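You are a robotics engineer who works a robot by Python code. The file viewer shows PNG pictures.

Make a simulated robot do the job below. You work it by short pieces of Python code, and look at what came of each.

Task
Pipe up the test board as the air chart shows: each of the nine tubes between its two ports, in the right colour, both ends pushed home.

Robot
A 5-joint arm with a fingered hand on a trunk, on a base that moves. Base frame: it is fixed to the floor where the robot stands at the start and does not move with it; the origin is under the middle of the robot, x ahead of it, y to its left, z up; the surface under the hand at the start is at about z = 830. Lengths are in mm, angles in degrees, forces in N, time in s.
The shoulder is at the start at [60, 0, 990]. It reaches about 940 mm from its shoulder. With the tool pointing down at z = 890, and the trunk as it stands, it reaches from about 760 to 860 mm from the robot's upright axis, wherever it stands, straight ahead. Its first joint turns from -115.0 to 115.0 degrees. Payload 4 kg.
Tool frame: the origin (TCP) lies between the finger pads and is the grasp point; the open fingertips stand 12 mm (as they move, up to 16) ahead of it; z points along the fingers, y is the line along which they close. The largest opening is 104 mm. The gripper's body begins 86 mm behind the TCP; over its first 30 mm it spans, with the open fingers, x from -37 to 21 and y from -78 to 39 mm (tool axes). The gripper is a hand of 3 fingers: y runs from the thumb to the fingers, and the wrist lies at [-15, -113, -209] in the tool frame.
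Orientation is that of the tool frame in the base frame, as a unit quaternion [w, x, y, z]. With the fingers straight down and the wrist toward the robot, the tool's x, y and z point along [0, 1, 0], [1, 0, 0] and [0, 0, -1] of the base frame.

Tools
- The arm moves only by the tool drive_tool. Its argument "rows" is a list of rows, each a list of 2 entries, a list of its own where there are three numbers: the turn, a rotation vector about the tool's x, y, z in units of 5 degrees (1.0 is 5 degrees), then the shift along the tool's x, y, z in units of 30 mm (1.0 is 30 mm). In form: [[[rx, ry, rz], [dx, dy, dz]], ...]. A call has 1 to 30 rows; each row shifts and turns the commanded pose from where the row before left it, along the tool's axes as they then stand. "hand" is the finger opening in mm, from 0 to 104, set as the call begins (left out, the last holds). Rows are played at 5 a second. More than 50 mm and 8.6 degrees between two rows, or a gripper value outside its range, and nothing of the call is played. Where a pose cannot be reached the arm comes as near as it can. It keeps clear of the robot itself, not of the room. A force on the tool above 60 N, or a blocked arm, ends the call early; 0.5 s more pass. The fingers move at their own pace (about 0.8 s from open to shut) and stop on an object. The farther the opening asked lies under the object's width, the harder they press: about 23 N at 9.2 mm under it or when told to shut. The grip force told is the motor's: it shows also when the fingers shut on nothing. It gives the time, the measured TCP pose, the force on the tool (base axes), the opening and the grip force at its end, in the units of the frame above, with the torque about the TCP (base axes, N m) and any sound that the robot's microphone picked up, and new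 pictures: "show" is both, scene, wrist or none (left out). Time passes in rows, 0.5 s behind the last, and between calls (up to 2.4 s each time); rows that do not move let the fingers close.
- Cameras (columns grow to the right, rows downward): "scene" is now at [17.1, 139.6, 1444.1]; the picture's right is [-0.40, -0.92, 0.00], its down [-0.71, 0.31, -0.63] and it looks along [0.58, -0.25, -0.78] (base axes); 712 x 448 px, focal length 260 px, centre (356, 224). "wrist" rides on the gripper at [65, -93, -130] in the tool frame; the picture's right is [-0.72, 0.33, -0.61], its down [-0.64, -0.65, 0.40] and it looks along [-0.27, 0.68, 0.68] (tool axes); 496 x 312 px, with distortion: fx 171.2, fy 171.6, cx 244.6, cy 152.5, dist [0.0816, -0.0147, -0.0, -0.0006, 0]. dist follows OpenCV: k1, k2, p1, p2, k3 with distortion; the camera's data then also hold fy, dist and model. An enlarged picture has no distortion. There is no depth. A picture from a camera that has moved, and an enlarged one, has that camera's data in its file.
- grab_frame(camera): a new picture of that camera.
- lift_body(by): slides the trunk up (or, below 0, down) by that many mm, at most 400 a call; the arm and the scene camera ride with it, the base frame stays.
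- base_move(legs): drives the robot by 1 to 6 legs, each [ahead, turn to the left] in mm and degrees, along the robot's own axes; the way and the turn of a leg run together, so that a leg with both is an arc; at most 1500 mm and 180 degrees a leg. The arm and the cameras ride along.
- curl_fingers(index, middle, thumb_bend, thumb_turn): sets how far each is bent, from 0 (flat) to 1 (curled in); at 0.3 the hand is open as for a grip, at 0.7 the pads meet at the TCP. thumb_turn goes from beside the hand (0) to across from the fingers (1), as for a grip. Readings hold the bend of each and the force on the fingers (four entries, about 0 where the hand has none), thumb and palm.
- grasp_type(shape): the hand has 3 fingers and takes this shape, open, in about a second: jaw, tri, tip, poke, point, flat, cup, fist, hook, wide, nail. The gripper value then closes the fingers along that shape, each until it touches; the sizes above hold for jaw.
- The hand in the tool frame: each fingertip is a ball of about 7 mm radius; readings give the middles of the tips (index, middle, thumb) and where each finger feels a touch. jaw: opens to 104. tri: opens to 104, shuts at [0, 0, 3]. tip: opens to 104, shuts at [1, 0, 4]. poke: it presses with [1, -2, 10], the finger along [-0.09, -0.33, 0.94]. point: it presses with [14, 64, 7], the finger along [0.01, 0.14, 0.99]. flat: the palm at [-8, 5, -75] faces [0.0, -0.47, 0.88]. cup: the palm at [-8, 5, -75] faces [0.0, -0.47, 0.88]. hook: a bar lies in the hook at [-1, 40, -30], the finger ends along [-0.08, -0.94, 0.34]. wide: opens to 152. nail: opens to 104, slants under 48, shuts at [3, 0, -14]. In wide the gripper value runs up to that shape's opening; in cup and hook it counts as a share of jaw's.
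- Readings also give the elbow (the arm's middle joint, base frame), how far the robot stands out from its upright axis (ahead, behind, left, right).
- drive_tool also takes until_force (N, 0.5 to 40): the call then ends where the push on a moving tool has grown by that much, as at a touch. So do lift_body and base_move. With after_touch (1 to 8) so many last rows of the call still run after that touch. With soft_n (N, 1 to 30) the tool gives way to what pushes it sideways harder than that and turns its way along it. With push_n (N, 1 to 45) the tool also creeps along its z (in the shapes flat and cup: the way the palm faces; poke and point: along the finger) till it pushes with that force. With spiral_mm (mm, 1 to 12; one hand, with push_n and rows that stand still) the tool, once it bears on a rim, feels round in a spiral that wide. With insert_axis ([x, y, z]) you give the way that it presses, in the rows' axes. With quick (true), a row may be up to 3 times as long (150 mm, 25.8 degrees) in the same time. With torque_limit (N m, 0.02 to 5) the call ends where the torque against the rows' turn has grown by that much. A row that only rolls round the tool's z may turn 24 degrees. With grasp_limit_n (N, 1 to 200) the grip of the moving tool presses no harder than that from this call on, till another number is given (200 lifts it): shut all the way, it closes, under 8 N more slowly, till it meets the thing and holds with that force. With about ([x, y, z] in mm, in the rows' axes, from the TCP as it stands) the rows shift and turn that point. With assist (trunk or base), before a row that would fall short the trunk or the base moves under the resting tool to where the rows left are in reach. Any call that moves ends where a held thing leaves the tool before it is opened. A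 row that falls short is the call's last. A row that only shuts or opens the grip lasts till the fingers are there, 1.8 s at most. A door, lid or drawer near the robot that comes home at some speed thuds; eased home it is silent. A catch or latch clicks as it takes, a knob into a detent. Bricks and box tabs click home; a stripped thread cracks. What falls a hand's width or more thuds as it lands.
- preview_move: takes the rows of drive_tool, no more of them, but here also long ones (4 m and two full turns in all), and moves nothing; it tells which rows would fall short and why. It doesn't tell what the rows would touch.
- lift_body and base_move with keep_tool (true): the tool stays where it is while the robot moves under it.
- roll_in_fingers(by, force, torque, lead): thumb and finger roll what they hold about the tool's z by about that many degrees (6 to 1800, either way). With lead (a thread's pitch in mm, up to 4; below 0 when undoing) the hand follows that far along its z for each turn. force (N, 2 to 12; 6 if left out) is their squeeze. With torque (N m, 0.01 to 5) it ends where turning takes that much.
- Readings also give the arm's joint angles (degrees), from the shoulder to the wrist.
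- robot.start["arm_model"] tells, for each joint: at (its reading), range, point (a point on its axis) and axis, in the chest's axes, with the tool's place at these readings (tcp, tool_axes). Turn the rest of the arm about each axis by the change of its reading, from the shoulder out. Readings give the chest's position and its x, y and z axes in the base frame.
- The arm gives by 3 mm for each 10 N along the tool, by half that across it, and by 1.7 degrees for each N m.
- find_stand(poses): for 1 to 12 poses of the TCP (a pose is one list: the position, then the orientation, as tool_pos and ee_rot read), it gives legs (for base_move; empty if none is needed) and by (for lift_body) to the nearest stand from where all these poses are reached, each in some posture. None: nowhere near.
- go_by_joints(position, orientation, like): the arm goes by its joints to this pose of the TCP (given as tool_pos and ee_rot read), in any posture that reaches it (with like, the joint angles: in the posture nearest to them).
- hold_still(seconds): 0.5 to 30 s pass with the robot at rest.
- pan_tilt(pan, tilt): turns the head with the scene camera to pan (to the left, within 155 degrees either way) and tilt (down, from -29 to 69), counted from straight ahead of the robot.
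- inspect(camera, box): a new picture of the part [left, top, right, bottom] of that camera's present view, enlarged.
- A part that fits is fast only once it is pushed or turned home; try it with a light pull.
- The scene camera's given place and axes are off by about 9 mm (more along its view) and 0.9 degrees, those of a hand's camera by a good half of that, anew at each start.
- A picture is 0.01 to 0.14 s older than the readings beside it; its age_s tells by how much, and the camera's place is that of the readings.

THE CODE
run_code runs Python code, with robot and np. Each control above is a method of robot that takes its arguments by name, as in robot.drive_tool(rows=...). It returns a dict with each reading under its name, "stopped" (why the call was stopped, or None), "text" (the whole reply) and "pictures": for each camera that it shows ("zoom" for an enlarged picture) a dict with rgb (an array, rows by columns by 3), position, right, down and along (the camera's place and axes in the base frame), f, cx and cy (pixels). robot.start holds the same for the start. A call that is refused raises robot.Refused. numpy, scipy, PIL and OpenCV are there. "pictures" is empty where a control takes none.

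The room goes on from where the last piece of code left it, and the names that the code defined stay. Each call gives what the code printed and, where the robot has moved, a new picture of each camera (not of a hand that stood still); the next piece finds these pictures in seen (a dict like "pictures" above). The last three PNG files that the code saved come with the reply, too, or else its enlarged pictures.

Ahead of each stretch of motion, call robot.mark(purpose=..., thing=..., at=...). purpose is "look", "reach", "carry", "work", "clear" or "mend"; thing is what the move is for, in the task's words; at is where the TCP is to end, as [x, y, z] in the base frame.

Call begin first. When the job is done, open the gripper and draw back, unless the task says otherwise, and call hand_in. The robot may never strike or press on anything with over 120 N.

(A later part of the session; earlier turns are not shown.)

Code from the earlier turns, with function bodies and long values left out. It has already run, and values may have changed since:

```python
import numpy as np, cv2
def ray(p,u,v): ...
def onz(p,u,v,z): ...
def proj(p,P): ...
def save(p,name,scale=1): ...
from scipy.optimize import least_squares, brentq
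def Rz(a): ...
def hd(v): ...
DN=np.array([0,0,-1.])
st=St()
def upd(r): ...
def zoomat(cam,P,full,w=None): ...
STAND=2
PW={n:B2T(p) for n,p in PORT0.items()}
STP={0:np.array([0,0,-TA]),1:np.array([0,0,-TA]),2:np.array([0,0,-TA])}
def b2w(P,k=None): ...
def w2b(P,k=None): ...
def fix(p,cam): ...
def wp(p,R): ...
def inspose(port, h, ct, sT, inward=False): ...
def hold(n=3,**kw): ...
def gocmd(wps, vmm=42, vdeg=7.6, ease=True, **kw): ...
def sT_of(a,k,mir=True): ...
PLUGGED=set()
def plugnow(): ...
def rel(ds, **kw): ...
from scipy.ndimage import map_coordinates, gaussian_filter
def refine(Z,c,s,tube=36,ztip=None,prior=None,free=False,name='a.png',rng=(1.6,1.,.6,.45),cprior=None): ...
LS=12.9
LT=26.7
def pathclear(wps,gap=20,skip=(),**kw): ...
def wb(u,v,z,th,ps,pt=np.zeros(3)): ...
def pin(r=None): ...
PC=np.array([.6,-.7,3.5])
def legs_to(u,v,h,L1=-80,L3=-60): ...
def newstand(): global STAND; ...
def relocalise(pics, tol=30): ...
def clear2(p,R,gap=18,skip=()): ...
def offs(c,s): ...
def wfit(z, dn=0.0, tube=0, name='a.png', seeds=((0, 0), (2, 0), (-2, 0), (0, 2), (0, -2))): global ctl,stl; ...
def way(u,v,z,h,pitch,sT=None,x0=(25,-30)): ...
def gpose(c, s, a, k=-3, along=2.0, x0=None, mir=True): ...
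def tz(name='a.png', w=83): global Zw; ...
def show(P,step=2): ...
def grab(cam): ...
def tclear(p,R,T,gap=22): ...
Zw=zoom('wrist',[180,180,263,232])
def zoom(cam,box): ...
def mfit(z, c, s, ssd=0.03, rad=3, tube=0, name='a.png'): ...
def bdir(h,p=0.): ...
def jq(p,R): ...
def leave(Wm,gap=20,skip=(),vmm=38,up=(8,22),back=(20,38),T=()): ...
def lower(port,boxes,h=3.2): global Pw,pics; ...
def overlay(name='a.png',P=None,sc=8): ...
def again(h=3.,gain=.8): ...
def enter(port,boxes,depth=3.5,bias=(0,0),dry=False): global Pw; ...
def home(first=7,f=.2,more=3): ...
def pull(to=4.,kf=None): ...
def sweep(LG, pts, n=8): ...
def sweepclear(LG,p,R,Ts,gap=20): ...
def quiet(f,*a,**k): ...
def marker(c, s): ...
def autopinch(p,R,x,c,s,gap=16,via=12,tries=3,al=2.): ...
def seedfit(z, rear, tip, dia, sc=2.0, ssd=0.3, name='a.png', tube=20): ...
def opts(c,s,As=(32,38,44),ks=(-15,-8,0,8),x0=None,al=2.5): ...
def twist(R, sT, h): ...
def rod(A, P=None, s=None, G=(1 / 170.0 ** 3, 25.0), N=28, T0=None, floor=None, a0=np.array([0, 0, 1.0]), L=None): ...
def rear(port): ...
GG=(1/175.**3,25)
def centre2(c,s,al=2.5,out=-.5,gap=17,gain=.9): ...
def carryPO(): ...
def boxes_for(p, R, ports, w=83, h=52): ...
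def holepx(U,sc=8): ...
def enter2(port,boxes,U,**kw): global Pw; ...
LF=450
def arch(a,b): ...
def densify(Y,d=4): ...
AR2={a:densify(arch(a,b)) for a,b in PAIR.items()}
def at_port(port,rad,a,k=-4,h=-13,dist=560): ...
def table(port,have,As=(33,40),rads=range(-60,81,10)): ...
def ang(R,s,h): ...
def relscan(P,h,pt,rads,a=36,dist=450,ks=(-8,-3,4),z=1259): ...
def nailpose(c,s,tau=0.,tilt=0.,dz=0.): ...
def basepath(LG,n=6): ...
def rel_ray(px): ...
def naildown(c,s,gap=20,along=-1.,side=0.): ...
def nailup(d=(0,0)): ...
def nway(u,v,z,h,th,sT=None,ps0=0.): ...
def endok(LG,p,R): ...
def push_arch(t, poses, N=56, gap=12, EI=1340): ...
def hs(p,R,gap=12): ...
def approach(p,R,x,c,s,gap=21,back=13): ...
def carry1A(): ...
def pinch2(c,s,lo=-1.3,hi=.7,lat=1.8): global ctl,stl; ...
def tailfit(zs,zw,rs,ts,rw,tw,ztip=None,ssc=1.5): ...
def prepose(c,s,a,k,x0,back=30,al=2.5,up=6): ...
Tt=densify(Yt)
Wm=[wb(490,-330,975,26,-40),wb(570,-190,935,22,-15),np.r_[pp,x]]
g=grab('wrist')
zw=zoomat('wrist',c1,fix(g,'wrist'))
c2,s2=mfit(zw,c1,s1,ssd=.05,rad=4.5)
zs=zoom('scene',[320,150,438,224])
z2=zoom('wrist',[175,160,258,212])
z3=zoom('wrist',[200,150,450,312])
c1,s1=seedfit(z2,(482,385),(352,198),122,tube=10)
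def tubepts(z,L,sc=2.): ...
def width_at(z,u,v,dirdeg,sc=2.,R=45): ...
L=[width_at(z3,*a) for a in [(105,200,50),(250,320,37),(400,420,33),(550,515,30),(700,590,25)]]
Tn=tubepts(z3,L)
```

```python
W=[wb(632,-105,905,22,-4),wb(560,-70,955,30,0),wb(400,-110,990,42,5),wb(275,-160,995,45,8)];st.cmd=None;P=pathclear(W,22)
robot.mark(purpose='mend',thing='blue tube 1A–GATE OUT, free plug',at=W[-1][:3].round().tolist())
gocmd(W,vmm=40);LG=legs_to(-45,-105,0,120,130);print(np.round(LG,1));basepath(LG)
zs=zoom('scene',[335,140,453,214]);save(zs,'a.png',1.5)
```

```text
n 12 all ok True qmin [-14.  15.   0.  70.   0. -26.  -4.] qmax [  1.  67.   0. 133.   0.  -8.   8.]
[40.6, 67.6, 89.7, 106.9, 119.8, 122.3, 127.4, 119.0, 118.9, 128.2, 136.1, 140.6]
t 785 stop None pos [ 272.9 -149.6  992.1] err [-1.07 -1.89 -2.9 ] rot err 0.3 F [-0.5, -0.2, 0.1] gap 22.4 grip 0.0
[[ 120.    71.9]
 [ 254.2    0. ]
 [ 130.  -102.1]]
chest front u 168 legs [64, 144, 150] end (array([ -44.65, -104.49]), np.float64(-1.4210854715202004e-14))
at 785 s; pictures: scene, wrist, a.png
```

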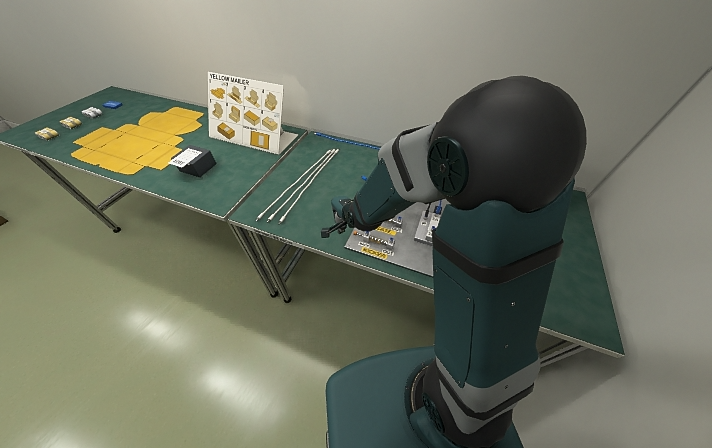

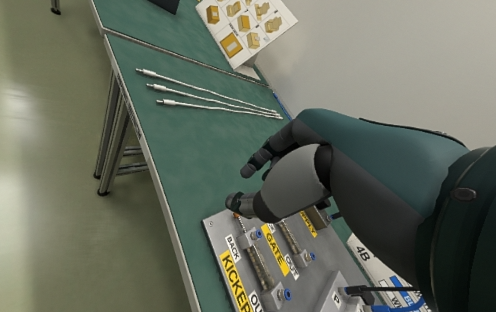

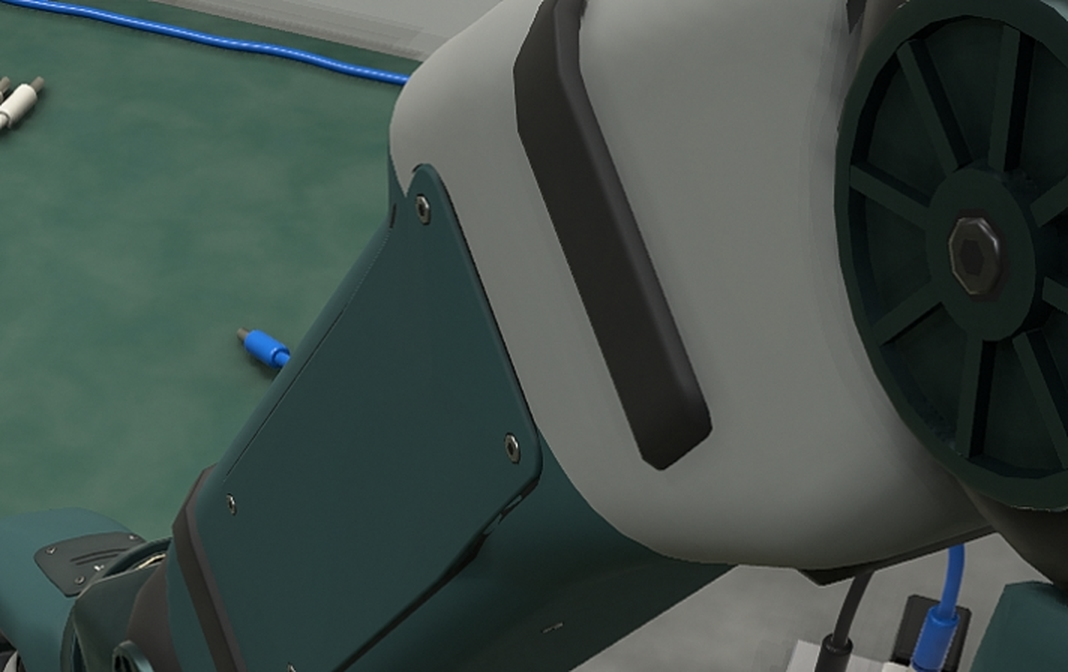

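```python
qs=fix(zs,'scene');A=onz(qs,239/1.5,331/1.5,835.);o,d=ray(qs,283/1.5,357/1.5)
t=brentq(lambda t:np.linalg.norm(o+t*d-A)-39.6,(A-o)@d-60,(A-o)@d);B=o+t*d;s=(A-B)/39.6;c=B+LS*s;print(b2w(c),hd(s)+STP[STAND][2],np.degrees(np.arcsin(s[2])))
c1,s1,_=refine({'scene':zs},c,s,tube=5,ztip=832,name='d.png');print(b2w(c1),hd(s1)+STP[STAND][2],np.degrees(np.arcsin(s1[2])))
relscan(tuple(b2w(c1)),hd(s1)+STP[STAND][2],np.degrees(np.arcsin(s1[2])),range(-20,21,5),a=36,dist=650,z=1150)
```

```text
[ 671.11 -101.98  842.33] 53.95664920499104 -15.944288154185559
cost 6 n [61] c [ 671.77 -112.49  842.71] hd 46 pitch -17 sd [0.67 0.33 0.61] [1.  1.1] 
[ 670.15 -102.24  842.71] 49.52768325764507 -17.13702549938717
rad -20 rel 70 
rad -15 rel 65 
rad -10 rel 60 
rad -5 rel 55 k-8(10,31) ang146 cl-6 | k-8(47,57) ang192 cl1
rad 0 rel 50 k-8(-5,20) ang126 cl-33 | k-8(57,68) ang204 cl-1 | k-3(6,25) ang138 cl-7 | k-3(44,56) ang187 cl2
rad 5 rel 45 k-8(-15,12) ang113 cl-69 | k-8(62,76) ang211 cl-3 | k-3(-6,13) ang119 cl-36 | k-3(53,67) ang199 cl-1 | k4(8,20) ang135 cl-8 | k4(37,48) ang175 cl1
rad 10 rel 40 k-8(-21,4) ang103 cl-95 | k-8(65,83) ang215 cl-4 | k-3(-15,4) ang107 cl-68 | k-3(58,75) ang206 cl-2 | k4(-5,6) ang114 cl-34 | k4(47,62) ang190 cl0
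rad 15 rel 35 k-8(-27,-2) ang94 cl-113 | k-8(67,90) ang219 cl-5 | k-3(-21,-2) ang97 cl-91 | k-3(61,83) ang211 cl-4 | k4(-13,-3) ang101 cl-58 | k4(53,71) ang199 cl-1
rad 20 rel 30 k-8(-30,-8) ang87 cl-127 | k-8(69,97) ang222 cl-6 | k-3(-25,-10) ang88 cl-107 | k-3(64,90) ang216 cl-4 | k4(-18,-12) ang90 cl-78 | k4(56,80) ang205 cl-2
at 785 s; pictures: d.png
```

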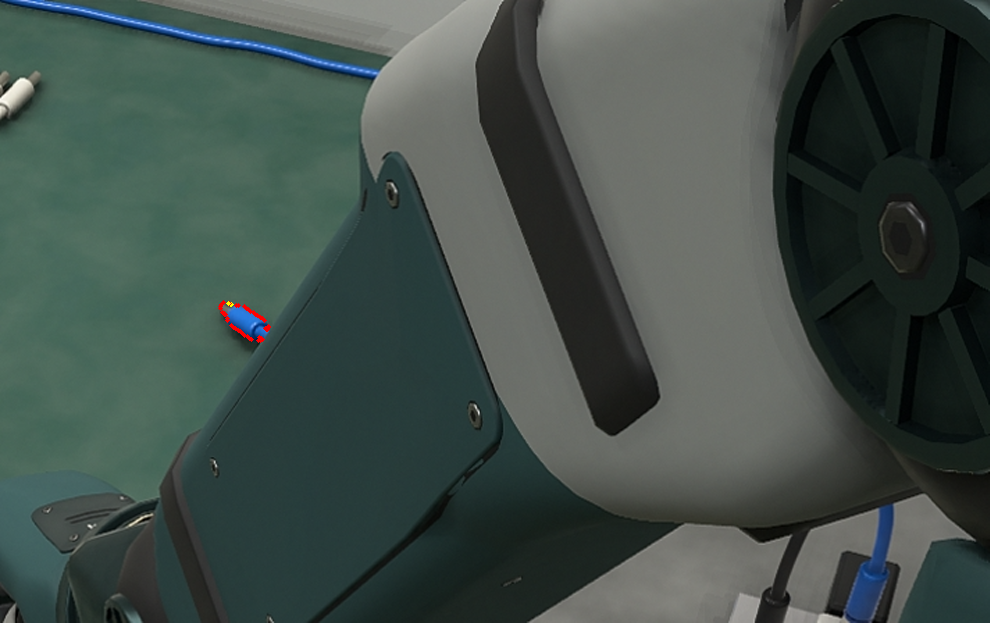

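```python
LG=legs_to(-45,-100,0,120,130);sweepclear(LG,st.p,st.R,[AR2['P'],Tt])
robot.mark(purpose='mend',thing='blue tube 1A–GATE OUT, free plug',at=c1.round().tolist())
cB,sB=b2w(c1),Rz(STP[STAND][2])@s1
r=upd(robot.base_move(legs=LG));print(r['stopped'],st.base,r['clock']);newstand()
gs=grab('scene');save(gs,'s.png',2);q=fix(gs,'scene')
print({n:np.round(proj(q,w2b(PW[n]))) for n in PW if n not in PLUGGED})
```

```text
tubes [362, 485, 604, 718, 789, 828, 871, 915, 897, 777, 616, 391]
tcp [[233, -85], [21, 51], [-230, 76], [-327, 121], [-347, 216], [-367, 311], [2, 406], [350, 253]]
None [-51.9 -69.9  -4.2] 794.2
{'3A': array([484., 211.]), '1B': array([474., 229.]), '2B': array([484., 228.]), '3B': array([494., 226.]), 'GO': array([437., 233.]), 'GB': array([413., 236.]), 'KO': array([450., 258.]), 'KB': array([423., 262.]), 'PB': array([563., 238.])}
at 794 s; pictures: scene, wrist, s.png
```

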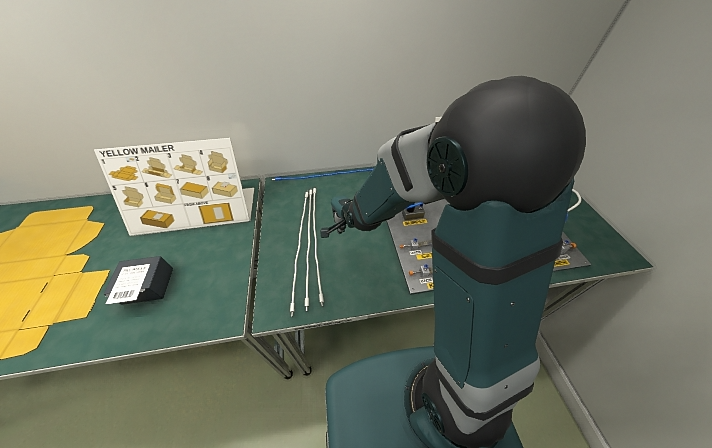

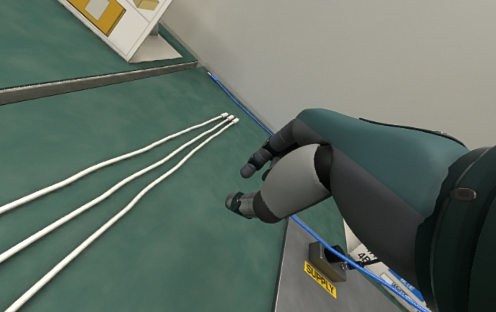

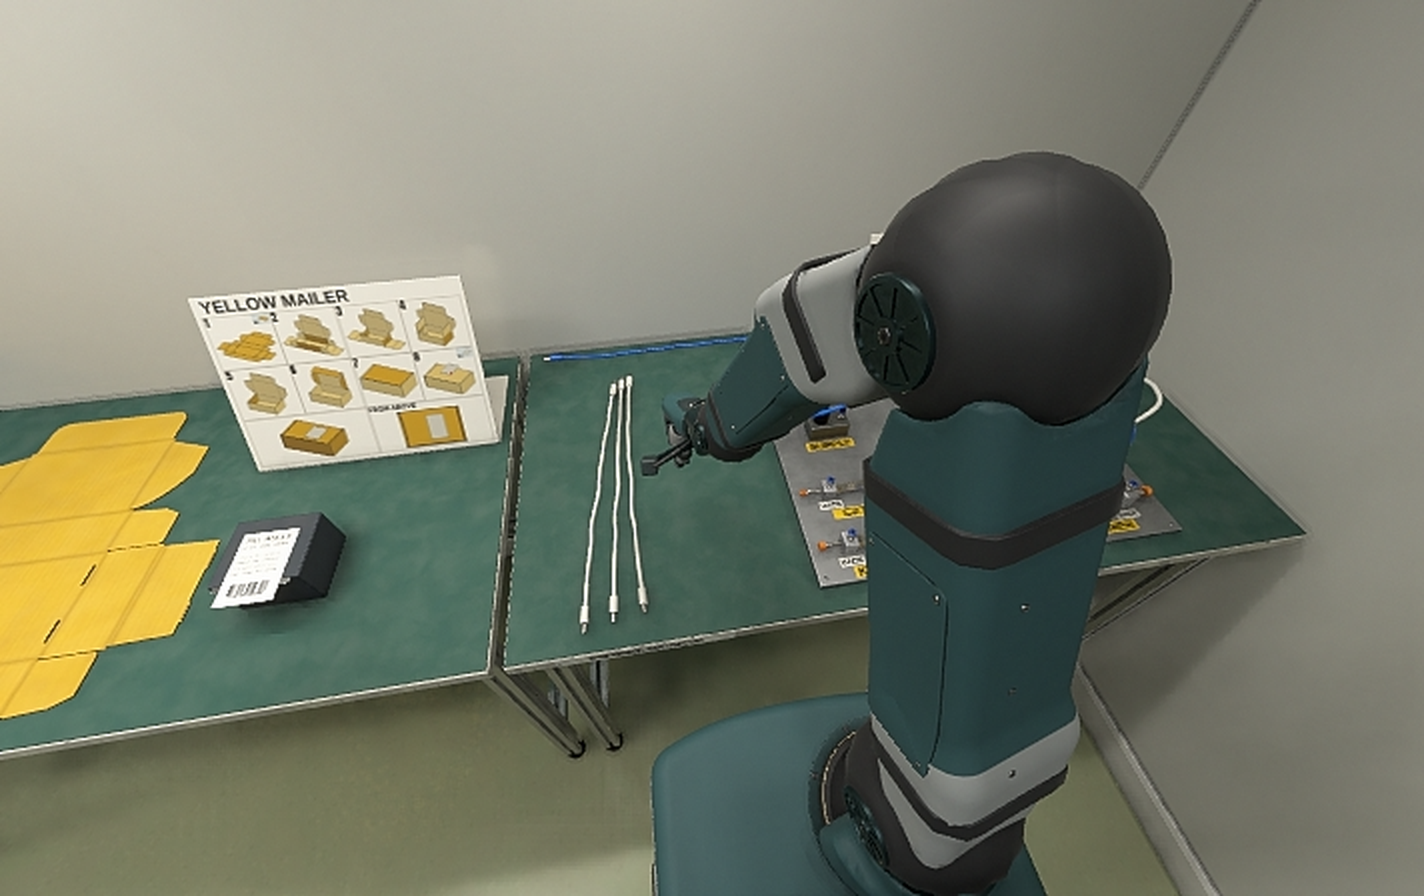

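```python
z1=zoom('scene',[370,215,488,289]);z2=zoom('scene',[510,200,628,274]);relocalise([(z1,'scene'),(z2,'scene')])
cB=np.array([668.5,-103,841.3]);c1=w2b(cB);s1=bdir(50,-16.5)
for a in (34,38,42):
  for k in (-6,-3,0):
    for p,R,x in gpose(c1,s1,a,k,2.5,x0=(44,56)): print(a,k,x.round(),jq(p,R),clear2(p,R,20),round(ang(R,s1,50)))
```

```text
[('KB', np.float64(0.1)), ('GB', np.float64(0.1)), ('PB', np.float64(0.0))] [  8.83 -22.89   3.11] base at [-39.2 -95.5   0. ] hd -1.1
34 -6 [46. 61.] (True, [3, 54, 100, -18, 61]) (-0.3, 12.3, [2.0, 33.0, -15.0]) 192
34 -3 [32. 48.] (True, [3, 57, 104, -40, 48]) (-1.1, 10.5, [0.0, -23.0, -13.0]) 173
38 -6 [53. 62.] (True, [3, 54, 95, -6, 62]) (-2.4, 9.4, [2.0, 33.0, -15.0]) 198
38 -3 [46. 55.] (True, [3, 54, 99, -18, 55]) (0.5, 14.8, [2.0, 33.0, -15.0]) 187
38 0 [33. 43.] (True, [3, 56, 104, -37, 43]) (-1.8, 10.7, [0.0, -23.0, -13.0]) 171
42 -6 [60. 62.] (True, [3, 54, 90, 5, 62]) (-3.9, 7.2, [2.0, 33.0, -15.0]) 203
42 -3 [54. 56.] (True, [3, 54, 94, -4, 56]) (-1.9, 11.1, [2.0, 33.0, -15.0]) 195
42 0 [47. 49.] (True, [3, 54, 98, -15, 49]) (0.7, 16.2, [2.0, 33.0, -15.0]) 185
at 794 s; pictures: 1386_zoom.png, 1387_zoom.png
```

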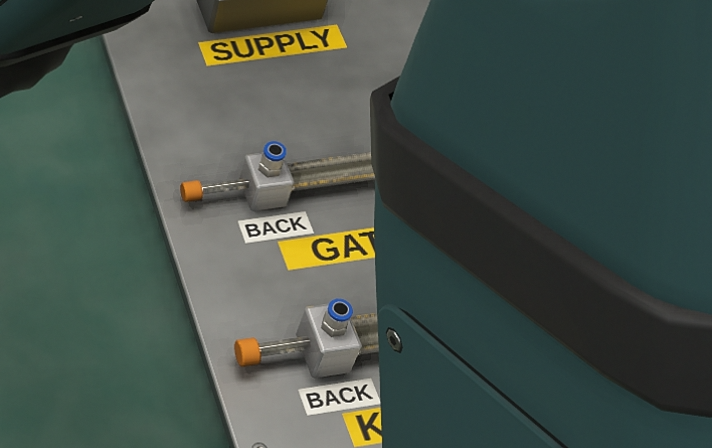

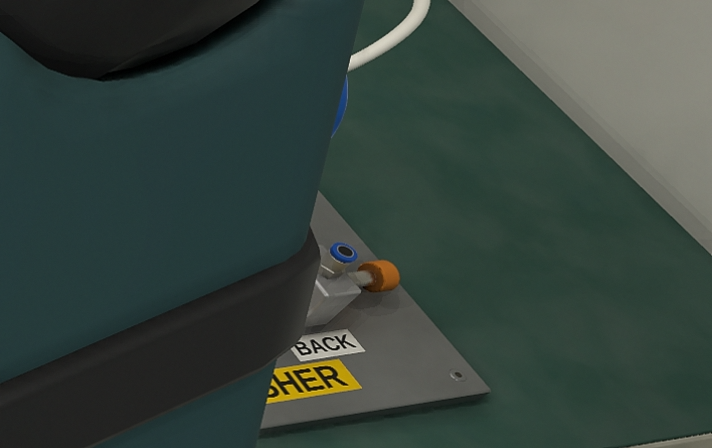

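```python
p,R,x,pp=prepose(c1,s1,37,-2.5,(42,53),back=28,al=4,up=4);print(x,b2w(pp),clear2(p,R,18))
Tt=densify(np.array([[668,-103,841],[641,-125,854],[620,-165,874],[602,-188,892],[583,-217,915],[555,-290,965],[535,-370,985],[527,-430,930.]]))
W=[wb(590,-40,950,43,35),np.r_[pp,x]];P=pathclear(W,20);print([tclear(a,b,Tt,20)[0] for a,b in P])
robot.mark(purpose='reach',thing='blue tube 1A–GATE OUT, free plug',at=p.round().tolist())
if min(tclear(a,b,Tt,20)[0] for a,b in P)>5:
    gocmd(W,hand=19);hold(1);g=grab('wrist');zw=zoomat('wrist',c1,fix(g,'wrist'));c2,s2=mfit(zw,c1,s1,ssd=.05,rad=4.5);print(b2w(c2),hd(s2)+STP[STAND][2],np.degrees(np.arcsin(s2[2])))
```

```text
[40.95 51.8 ] [ 668.24 -105.81  876.85] (2.3, 15.1, [0.0, -22.0, -13.0])
n 10 all ok True qmin [-13.  16.   0. 103.   0. -22.  11.] qmax [  3.  50.   0. 132.   0. -14.  52.]
[144.2, 139.0, 132.0, 123.1, 112.3, 99.5, 81.9, 60.2, 42.7, 34.3]
[231, 209, 186, 161, 135, 107, 78, 48, 31, 25]
t 797 stop None pos [ 652.8 -115.9  874.7] err [-1.14  2.67 -2.15] rot err 0.3 F [0.4, 0.1, 0.9] gap 16.7 grip 0.2
t 797 None gap 16.7 grip 0.1 [0.1, 0.0, 0.1, 0.0, 0.0, 0.0] [[0.2, 16.1, 4.1], [-8.8, -3.9, -47.1], [0.5, -18.2, 3.1]] None [-0.11, -0.41, -0.1]
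cost 0 n [19] c [ 657.99 -114.83  837.49] hd 46 pitch -19 sd [1.32 0.59 2.57] [1.1 1.4] 
score 40
outward 32.5 along 13.1 toward index 4.3 skew -1 a,k [35. -2.]
[ 672.08 -101.86  837.49] 49.56355447252615 -18.877097011454115
at 797 s; pictures: scene, wrist, a.png
```

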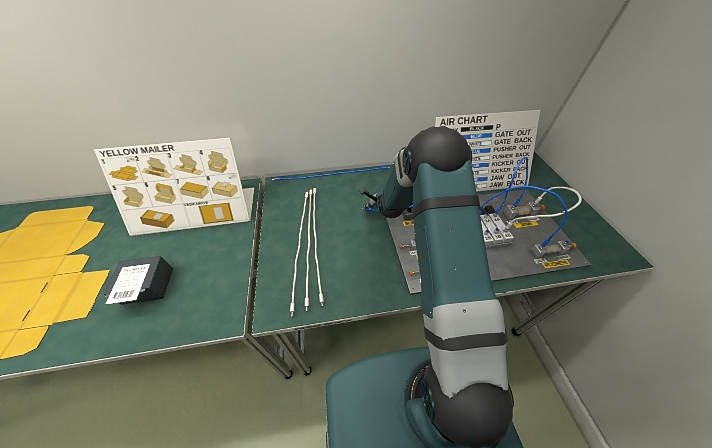

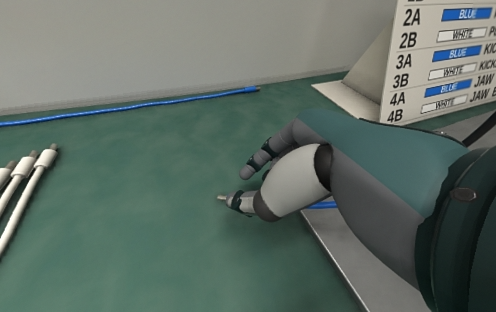

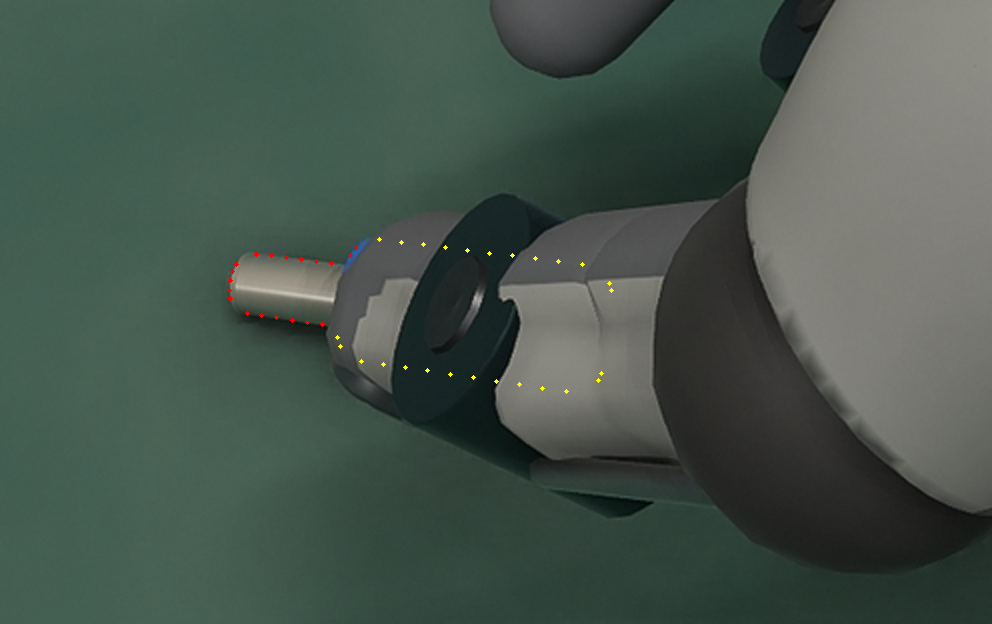

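```python
zs=zoomat('scene',c1,fix(grab('scene'),'scene'));c2,s2,_=refine({'wrist':zw},c1,s1,tube=0,ztip=832,ssd=.02,name=None,rng=(2.5,1.6,1,.6,.45));print(b2w(c2),hd(s2)+STP[STAND][2],np.degrees(np.arcsin(s2[2])))
c3,s3,_=refine({'wrist':zw,'scene':zs},c2,s2,tube=0,ztip=832,ssd=.02,name='a.png');print(b2w(c3));offs(c2,s2)
```

```text
cost 1 n [18] c [ 654.85 -114.41  842.44] hd 47 pitch -17 sd [0.31 0.27 0.55] [0.8 0.9] 
[ 668.93 -101.61  842.44] 50.266347449566275 -16.572529876190085
cost 17 n [18, 30] c [ 654.05 -114.09  844.85] hd 47 pitch -18 sd [0.37 0.23 0.49] [0.6 0.7] 
[ 668.11 -101.34  844.85]
outward 28.9 along 8.6 toward index 1.5 skew -1 a,k [37. -3.]
at 797 s; pictures: a.png
```

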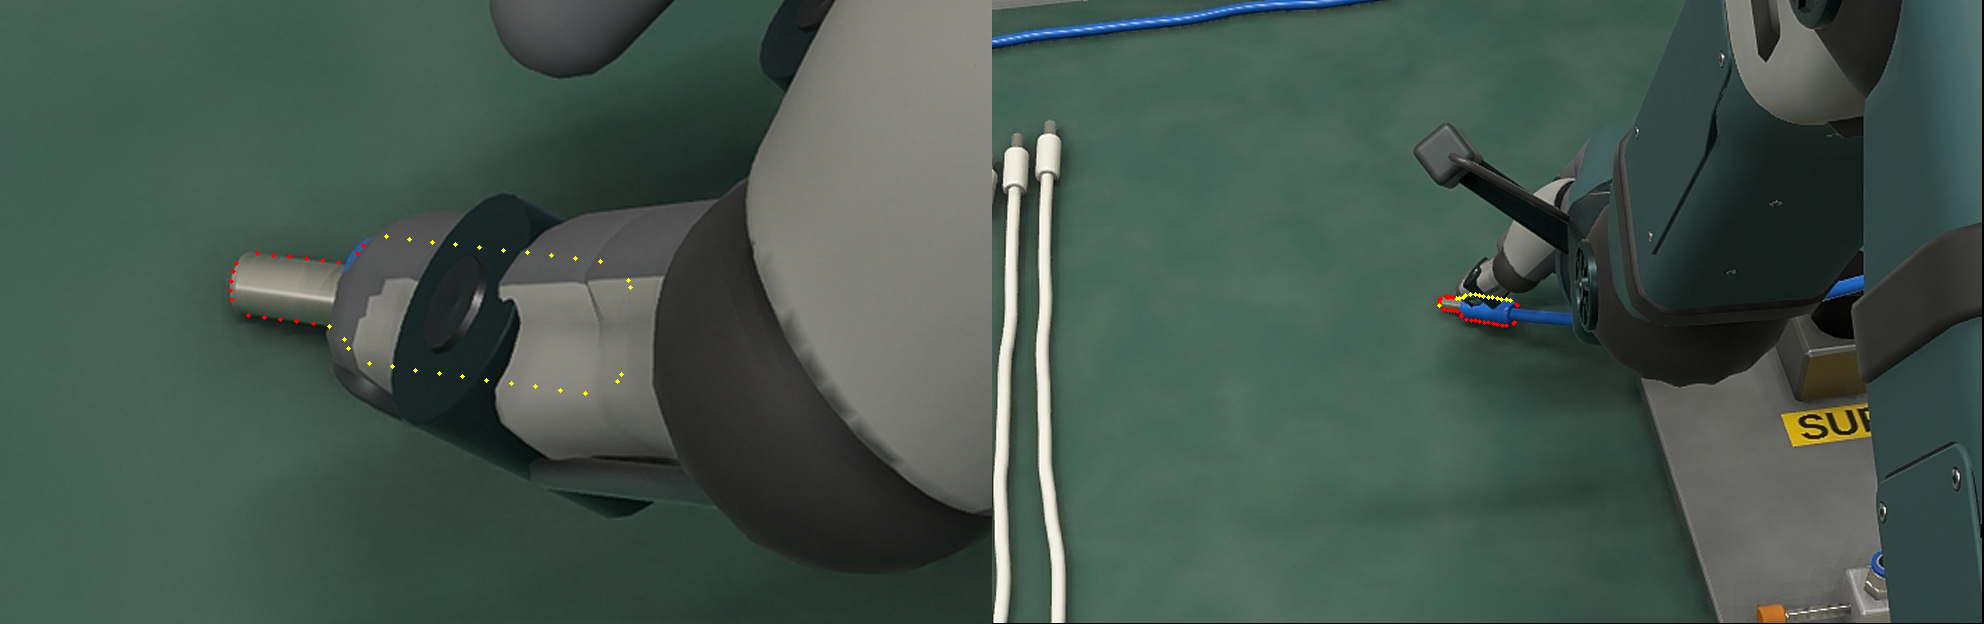

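```python
(p,R,x),=gpose(c2,s2,37,-2.7,4,x0=(41,52));print(x,clear2(p,R,18))
if min(clear2(p,R,18)[:2])>0:
    c2,s2=approach(p+[0,0,.7],R,x,c2,s2,gap=19,back=12)
```

```text
[41.48 52.17] (3.5, 16.5, [0.0, -22.0, -13.0])
t 798 stop None pos [ 650.6 -118.2  847.8] err [-0.36  2.08  0.15] rot err 0.2 F [-0.5, 0.5, -0.7] gap 16.7 grip 0.0
t 799 None gap 16.7 grip 0.0 [0.0, 0.0, 0.0, 0.0, 0.1, 0.0] [[0.2, 16.1, 4.1], [-8.8, -3.9, -47.1], [0.5, -18.2, 3.1]] None [-0.02, 0.19, 0.1]
cost 5 n [41] c [ 654.45 -112.29  843.79] hd 46 pitch -19 sd [0.47 0.27 0.81] [0.5 0.8] 
score 87
outward -0.1 along 4.5 toward index -0.2 skew -0 a,k [35. -1.]
mark 0.2
at 799 s; pictures: scene, wrist, b.png, a.png
```

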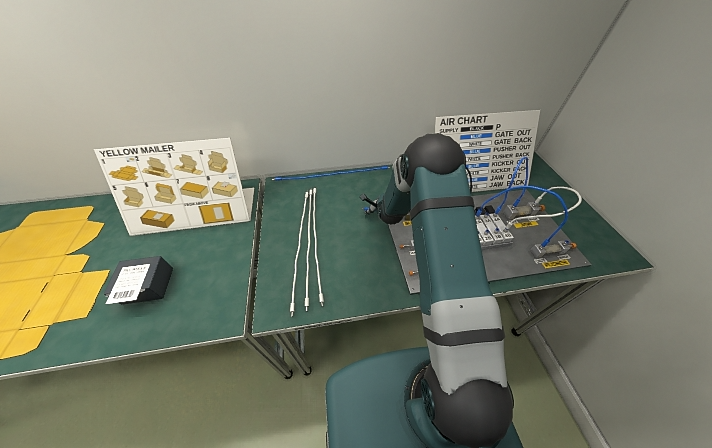

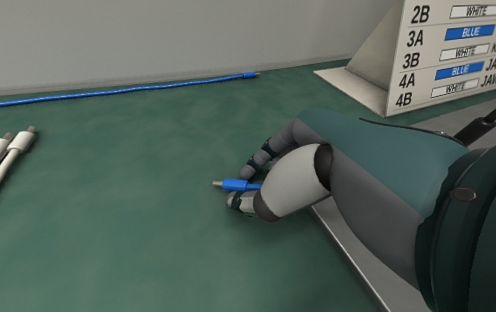

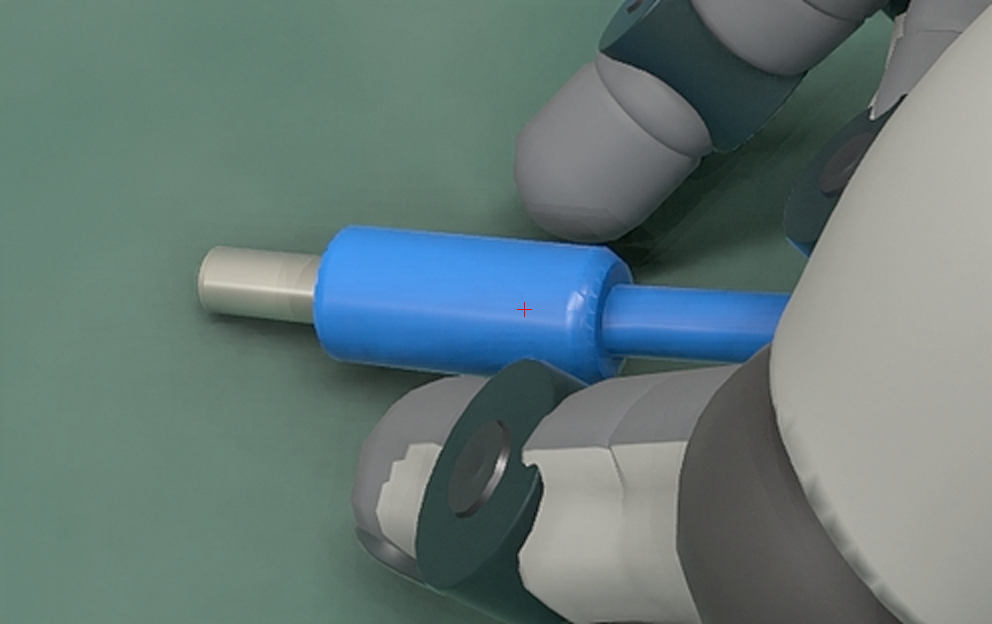

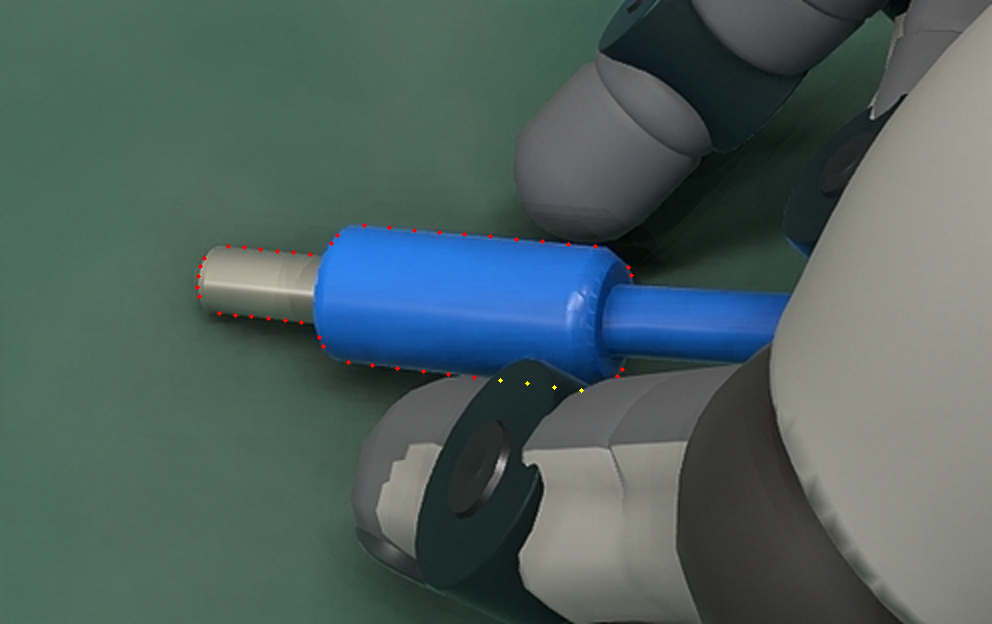

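```python
stl=sT_of(35,-3);ctl=PC+4.3*stl
def natural(port,pts):
    o=[];T0=None
    for P in pts:
        Y,T,M=rod(rear(port),np.array(P,float),G=GG);o.append((*P,round(hd(T[-1])),round(np.degrees(np.arcsin(T[-1,2])))))
    return o
print(natural('1A',[(668,-101,843),(640,-115,900),(570,-160,955),(505,-240,955),(471,-310,925)]))
Y,T,M=rod(rear('1A'),PW['GO']+[0,0,35.],s=DN,G=GG);print('M',M, 'free-arch root M', 1000*np.linalg.norm(np.cross([0,0,1.],rod(rear('1A'),G=GG)[1][0]))*2/(LF/28))
def carryGO():
    return [way(645,-112,895,62,-38,x0=(38,35)),way(575,-160,950,78,-62,x0=(35,5)),way(505,-240,955,95,-82,x0=(35,-30)),wp(*inspose('GO',13,ctl,stl))]
W=carryGO();print([w[3:].round() for w in W]);st.cmd=None;P=pathclear(W,12,vmm=30,vdeg=5);show(P,3);print([tclear(a,b,AR2['P'],12)[0] for a,b in P])
print(boxes_for(*inspose('GO',13,ctl,stl),['GO','KO','1B','2B','3B','3A','GB']))
```

```text
[(668, -101, 843, 67, -44), (640, -115, 900, 70, -51), (570, -160, 955, 81, -66), (505, -240, 955, -83, -88), (471, -310, 925, -65, -60)]
M [ 4.5   2.09 -0.  ] free-arch root M 15.380945210439817
[array([35., 19.]), array([ 42., -10.]), array([ 42., -37.]), array([ 38., -47.])]
n 22 all ok True qmin [  2.  24.   0. 102.   0. -34. -47.] qmax [ 22.  54.   0. 134.   0. -18.  50.]
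[7.4, 12.1, 17.3, 23.0, 29.1, 35.6, 42.6, 50.3, 60.5, 71.9, 81.4, 87.2, 89.7, 83.8, 79.0, 76.8, 66.6, 63.3, 66.8, 48.7, 39.1, 36.4]
   [ 665. -106.  851.] True [  3.  54. 102. -25.  50.] tube dir -128 pitch -20  y-share 1.00 7.4
   [ 659. -107.  869.] True [  3.  51. 105. -29.  36.] tube dir -123 pitch -27  y-share 0.99 23.0
   [ 647. -111.  891.] True [  2.  46. 109. -30.  22.] tube dir -119 pitch -36  y-share 0.96 42.6
   [ 623. -125.  921.] True [  3.  39. 113. -25.   7.] tube dir -113 pitch -48  y-share 0.94 71.9
   [ 581. -155.  949.] True [  6.  31. 119. -18.  -8.] tube dir -103 pitch -60  y-share 0.96 89.7
   [ 541. -193.  954.] True [  9.  27. 126. -20. -24.] tube dir -96 pitch -72  y-share 0.95 76.8
   [ 495. -258.  952.] True [ 16.  24. 132. -25. -41.] tube dir -81 pitch -84  y-share 0.99 66.8
   [ 471. -308.  929.] True [ 22.  28. 134. -34. -47.] tube dir -45 pitch -90  y-share 0.84 36.4
   [ 471. -308.  929.] True [ 22.  28. 134. -34. -47.] tube dir -45 pitch -90  y-share 0.84 36.4
[113, 115, 117, 119, 121, 123, 125, 128, 128, 127, 126, 121, 114, 108, 102, 97, 93, 90, 91, 91, 94, 87]
{'GO': (array([202., 184.]), 200), 'KO': (array([113., 296.]), 153), '1B': (array([234., 271.]), 268), '2B': (array([239., 287.]), 299), '3B': (array([243., 301.]), 332), '3A': (array([257., 253.]), 362), 'GB': (array([174., 102.]), 170)}
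at 799 s; pictures: 1399_zoom.png
```

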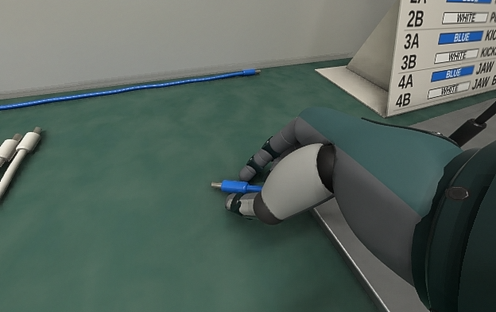

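```python
ok=pinch2(c2,s2);ff=st.r['finger forces']
if min(ff[0],ff[4])>10:
    W=carryGO();robot.mark(purpose='carry',thing='blue tube 1A to GATE OUT',at=W[-1][:3].round().tolist())
    st.cmd=None;gocmd(W,vmm=30,vdeg=5);pin();tz('c.png');wfit(Zw,name=None)
```

```text
t 800 None gap 5.3 grip 6.0 [5.4, 0.0, 0.1, 0.0, 5.1, 0.0] [[0.7, 10.3, 4.7], [-8.4, -2.9, -55.8], [-0.3, -13.1, 3.3]] [[-0.6, 5.3, 5.6], None, [-1.1, -6.6, 4.2]] [-0.03, 0.1, 0.04]
t 800.4 F 5.4 5.1 tips [ 0.7 10.3  4.7] [ -0.3 -13.1   3.3] dist 23.5 axis pt [-1.86 -0.57  5.75] bias [-2.03  0.16  1.69]
cost 3 n [36] c [ 653.77 -111.74  843.11] hd 49 pitch -19 sd [0.36 0.2  0.59] [0.5 0.8] 
outward 0.5 along 4.6 toward index -0.6 skew -0 a,k [34. -4.]
at 800 s; pictures: scene, wrist, b.png
```

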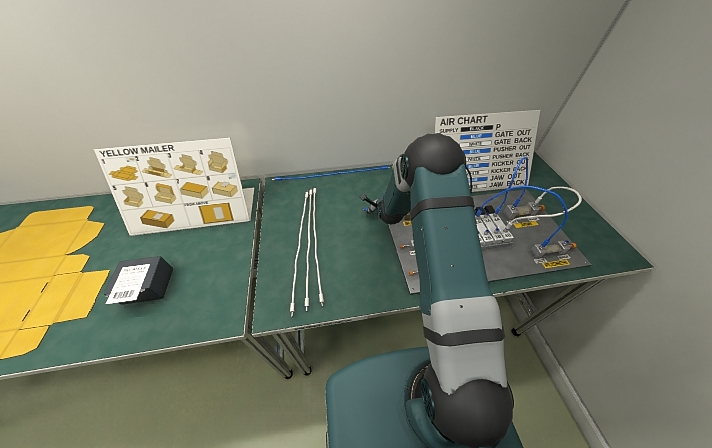

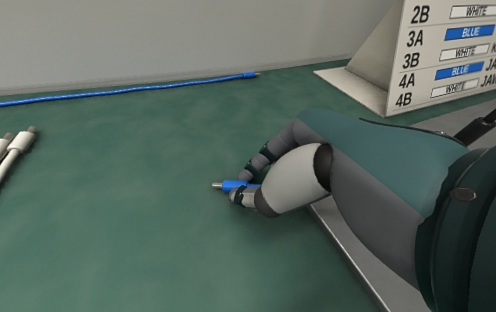

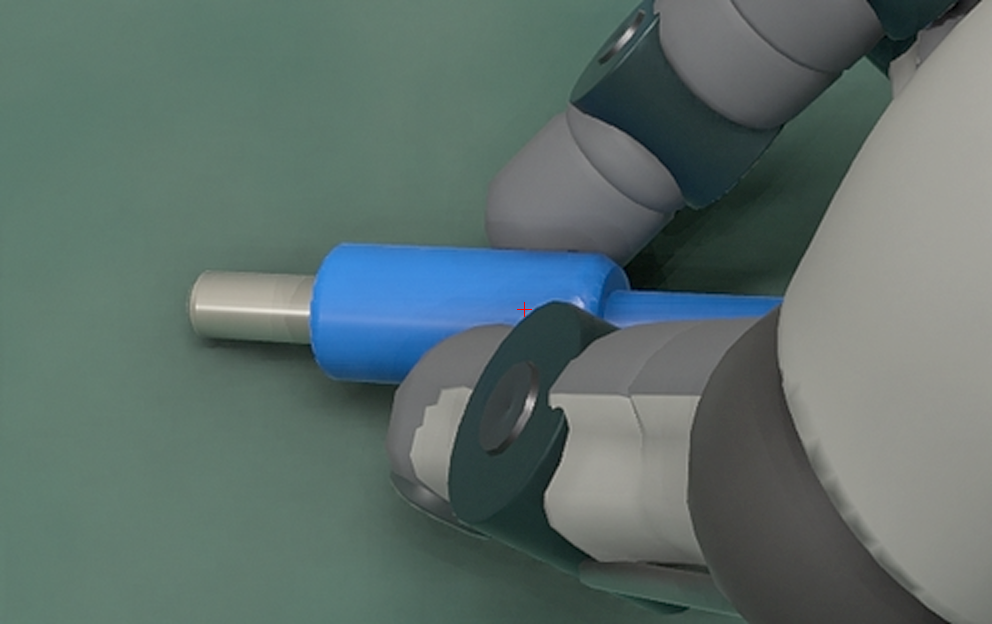

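```python
d,n_=quiet(offs,*plugnow());s_=plugnow()[1];mv=1.8*n_+1.2*s_;print(mv)
robot.mark(purpose='mend',thing='blue tube 1A–GATE OUT, free plug',at=(st.p+mv).round().tolist())
rel([[0,0,0],mv/2,mv/2,[0,0,0],[0,0,0]],hand=17);tz('b.png');c2,s2=mfit(Zw,c2,s2,ssd=.03);print(marker(c2,s2))
```

```text
[ 0.27  0.47 -2.09]
t 802 None pos [ 650.3 -120.6  845. ] F [-0.4, -1.1, -0.3] [-0.03, 0.08, 0.33] fing [0.0, 0.0, 0.0, 0.0, 0.0, 0.0] []
cost 3 n [37] c [ 652.55 -112.84  843.4 ] hd 46 pitch -20 sd [0.59 0.29 0.98] [0.6 0.8] 
score 79
outward -2.2 along 4.3 toward index -3.1 skew 0 a,k [34. -1.]
0.9015592823664369
at 802 s; pictures: scene, wrist, b.png, a.png
```

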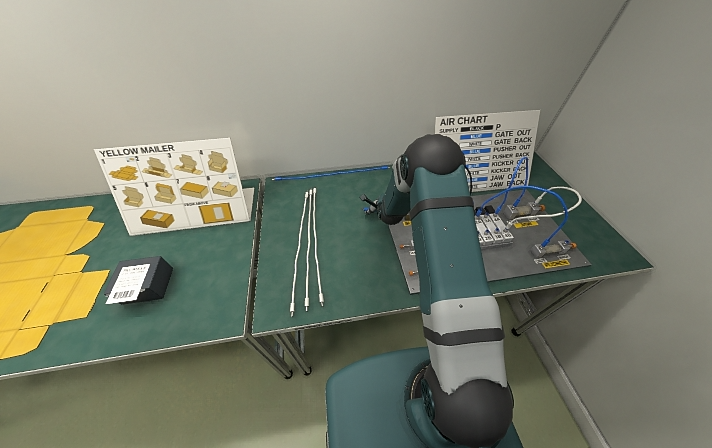

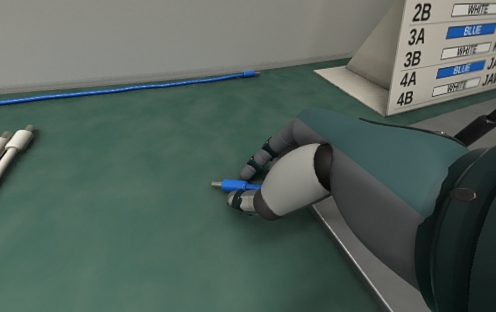

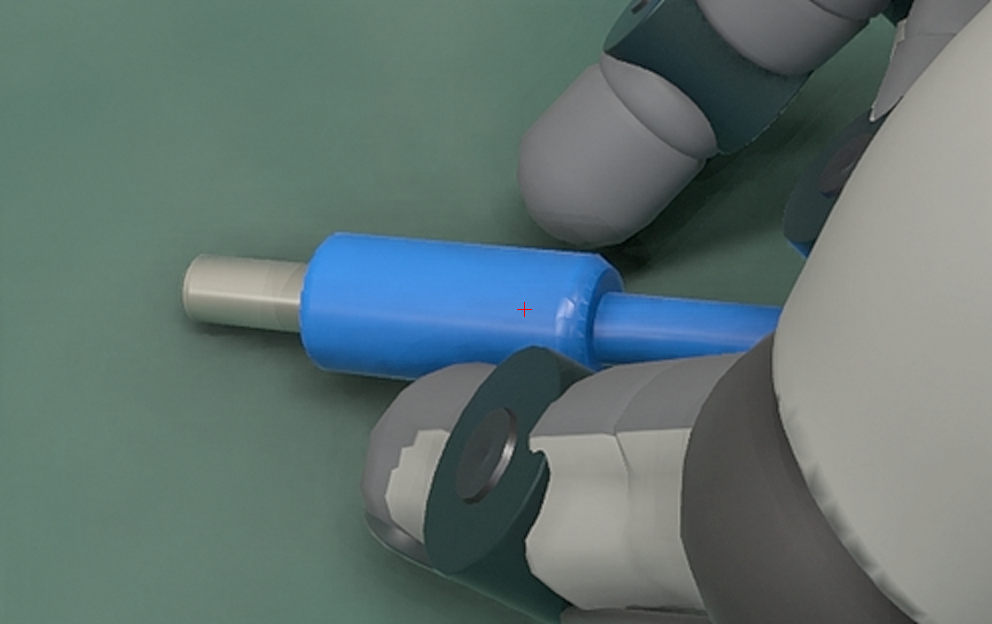

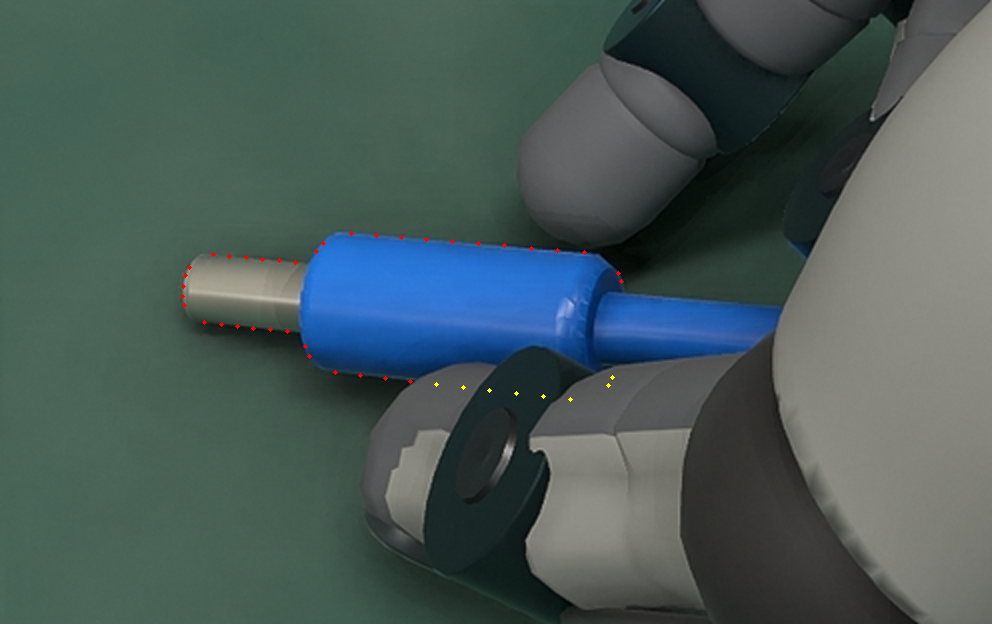

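```python
ok=pinch2(c2,s2,lo=-2.5,lat=3.5);ff=st.r['finger forces']
if min(ff[0],ff[4])>10:
    W=carryGO();robot.mark(purpose='carry',thing='blue tube 1A to GATE OUT',at=W[-1][:3].round().tolist())
    st.cmd=None;gocmd(W,vmm=30,vdeg=5);pin();tz('c.png');wfit(Zw,name=None)
```

```text
t 804 None gap 5.5 grip 6.5 [7.0, 0.0, 0.1, 0.0, 6.9, 0.1] [[1.0, 12.2, 4.7], [-7.2, -3.1, -57.0], [-0.4, -10.2, 3.2]] [[-0.7, 6.9, 3.7], None, [0.8, -4.8, 2.5]] [-0.03, 0.08, 0.02]
t 804.2 F 7.0 6.9 tips [ 1.  12.2  4.7] [ -0.4 -10.2   3.2] dist 22.5 axis pt [-0.18  1.14  2.27] bias [-0.47  0.17 -1.66]
cost 5 n [36] c [ 655.52 -114.95  842.21] hd 50 pitch -18 sd [0.47 0.25 0.76] [0.6 0.9] 
outward -1.4 along 4.9 toward index 0.3 skew -0 a,k [35. -5.]
at 804 s; pictures: scene, wrist, b.png
```

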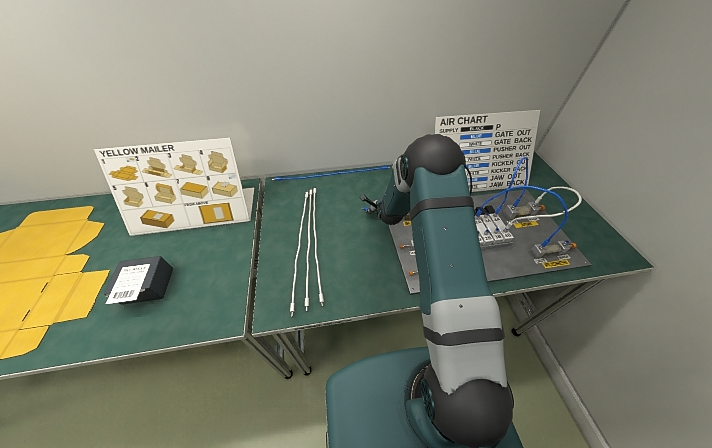

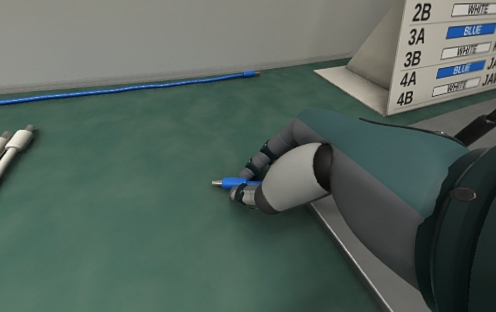

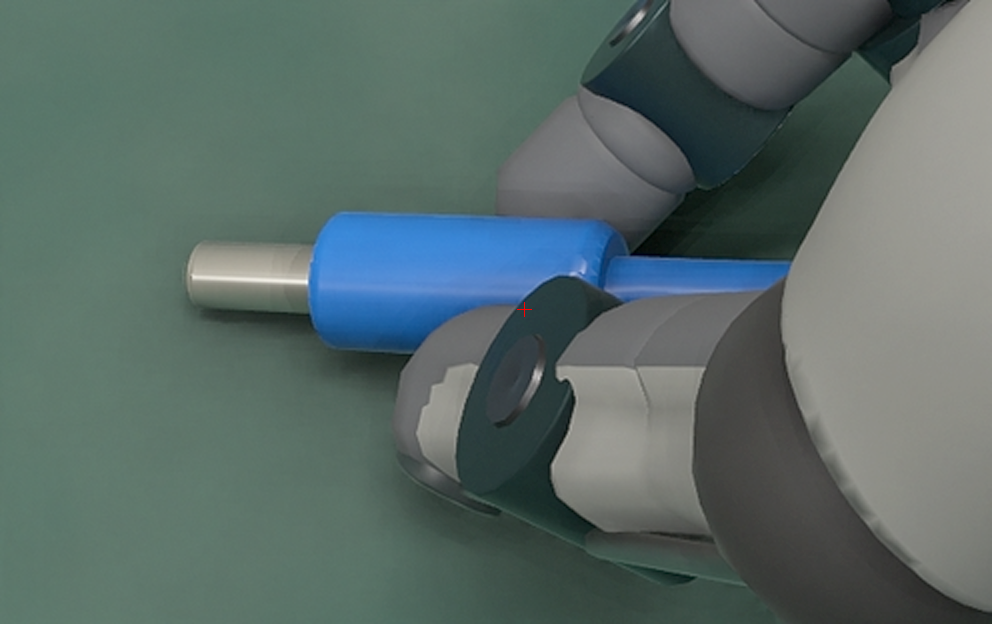

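```python
print(st.r['text'][-900:])
hold(3,hand=0,grasp_limit_n=13);pin();tz('b.png')
```

```text
clock: 804.2
tool_pos: [650.3, -120.6, 845.0]
ee_rot: [-0.129, 0.883, 0.352, 0.282]
wrist_force: [-0.7, 0.7, -1.1]
mean force: [-0.03, 0.08, 0.02]
ft_torque: [-0.01, 0.0, -0.02]
finger_gap: 5.5
grip_force: 6.5
shape: tip
bend: [0.65, 0.99, 0.68, 1.0]
finger forces: [7.0, 0.0, 0.1, 0.0, 6.9, 0.1]
fingertips: [[1.0, 12.2, 4.7], [-7.2, -3.1, -57.0], [-0.4, -10.2, 3.2]]
touch: [[-0.7, 6.9, 3.7], -, [0.8, -4.8, 2.5]]
joint angles: [2.9, 54.4, 0.0, 101.5, 0.0, -24.4, 51.9]
elbow: [302.6, -113.9, 1317.2]
joints allow a turn about the tool's z of: [0.0, 0.0]
trunk travel left (down, up): [-662.0, 328.0]
robot x, y, heading: [-52.0, -69.9, -4.1]
stands out: [732.0, 286.0, 326.0, 326.0]
chest position: [-55.5, -72.4, 1149.4]
chest axes: [[0.9973, -0.0737, -0.0001], [0.0737, 0.9973, -0.0001], [0.0001, 0.0001, 1.0]]
head pan, tilt: [-8.0, 50.0]
t 805 None gap 5.4 grip 7.0 [6.9, 0.0, 0.1, 0.0, 6.6, 0.0] [[1.0, 12.2, 4.7], [-8.1, -3.0, -58.9], [-0.4, -10.2, 3.2]] [[1.5, 7.3, 4.6], None, [0.4, -5.1, 2.5]] [0.36, 0.08, 0.34]
t 804.9 F 6.9 6.6 tips [ 1.  12.2  4.7] [ -0.4 -10.2   3.2] dist 22.5 axis pt [1.65 1.06 3.12] bias [ 1.4  -0.09 -0.85]
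at 805 s; pictures: scene, wrist, b.png
```

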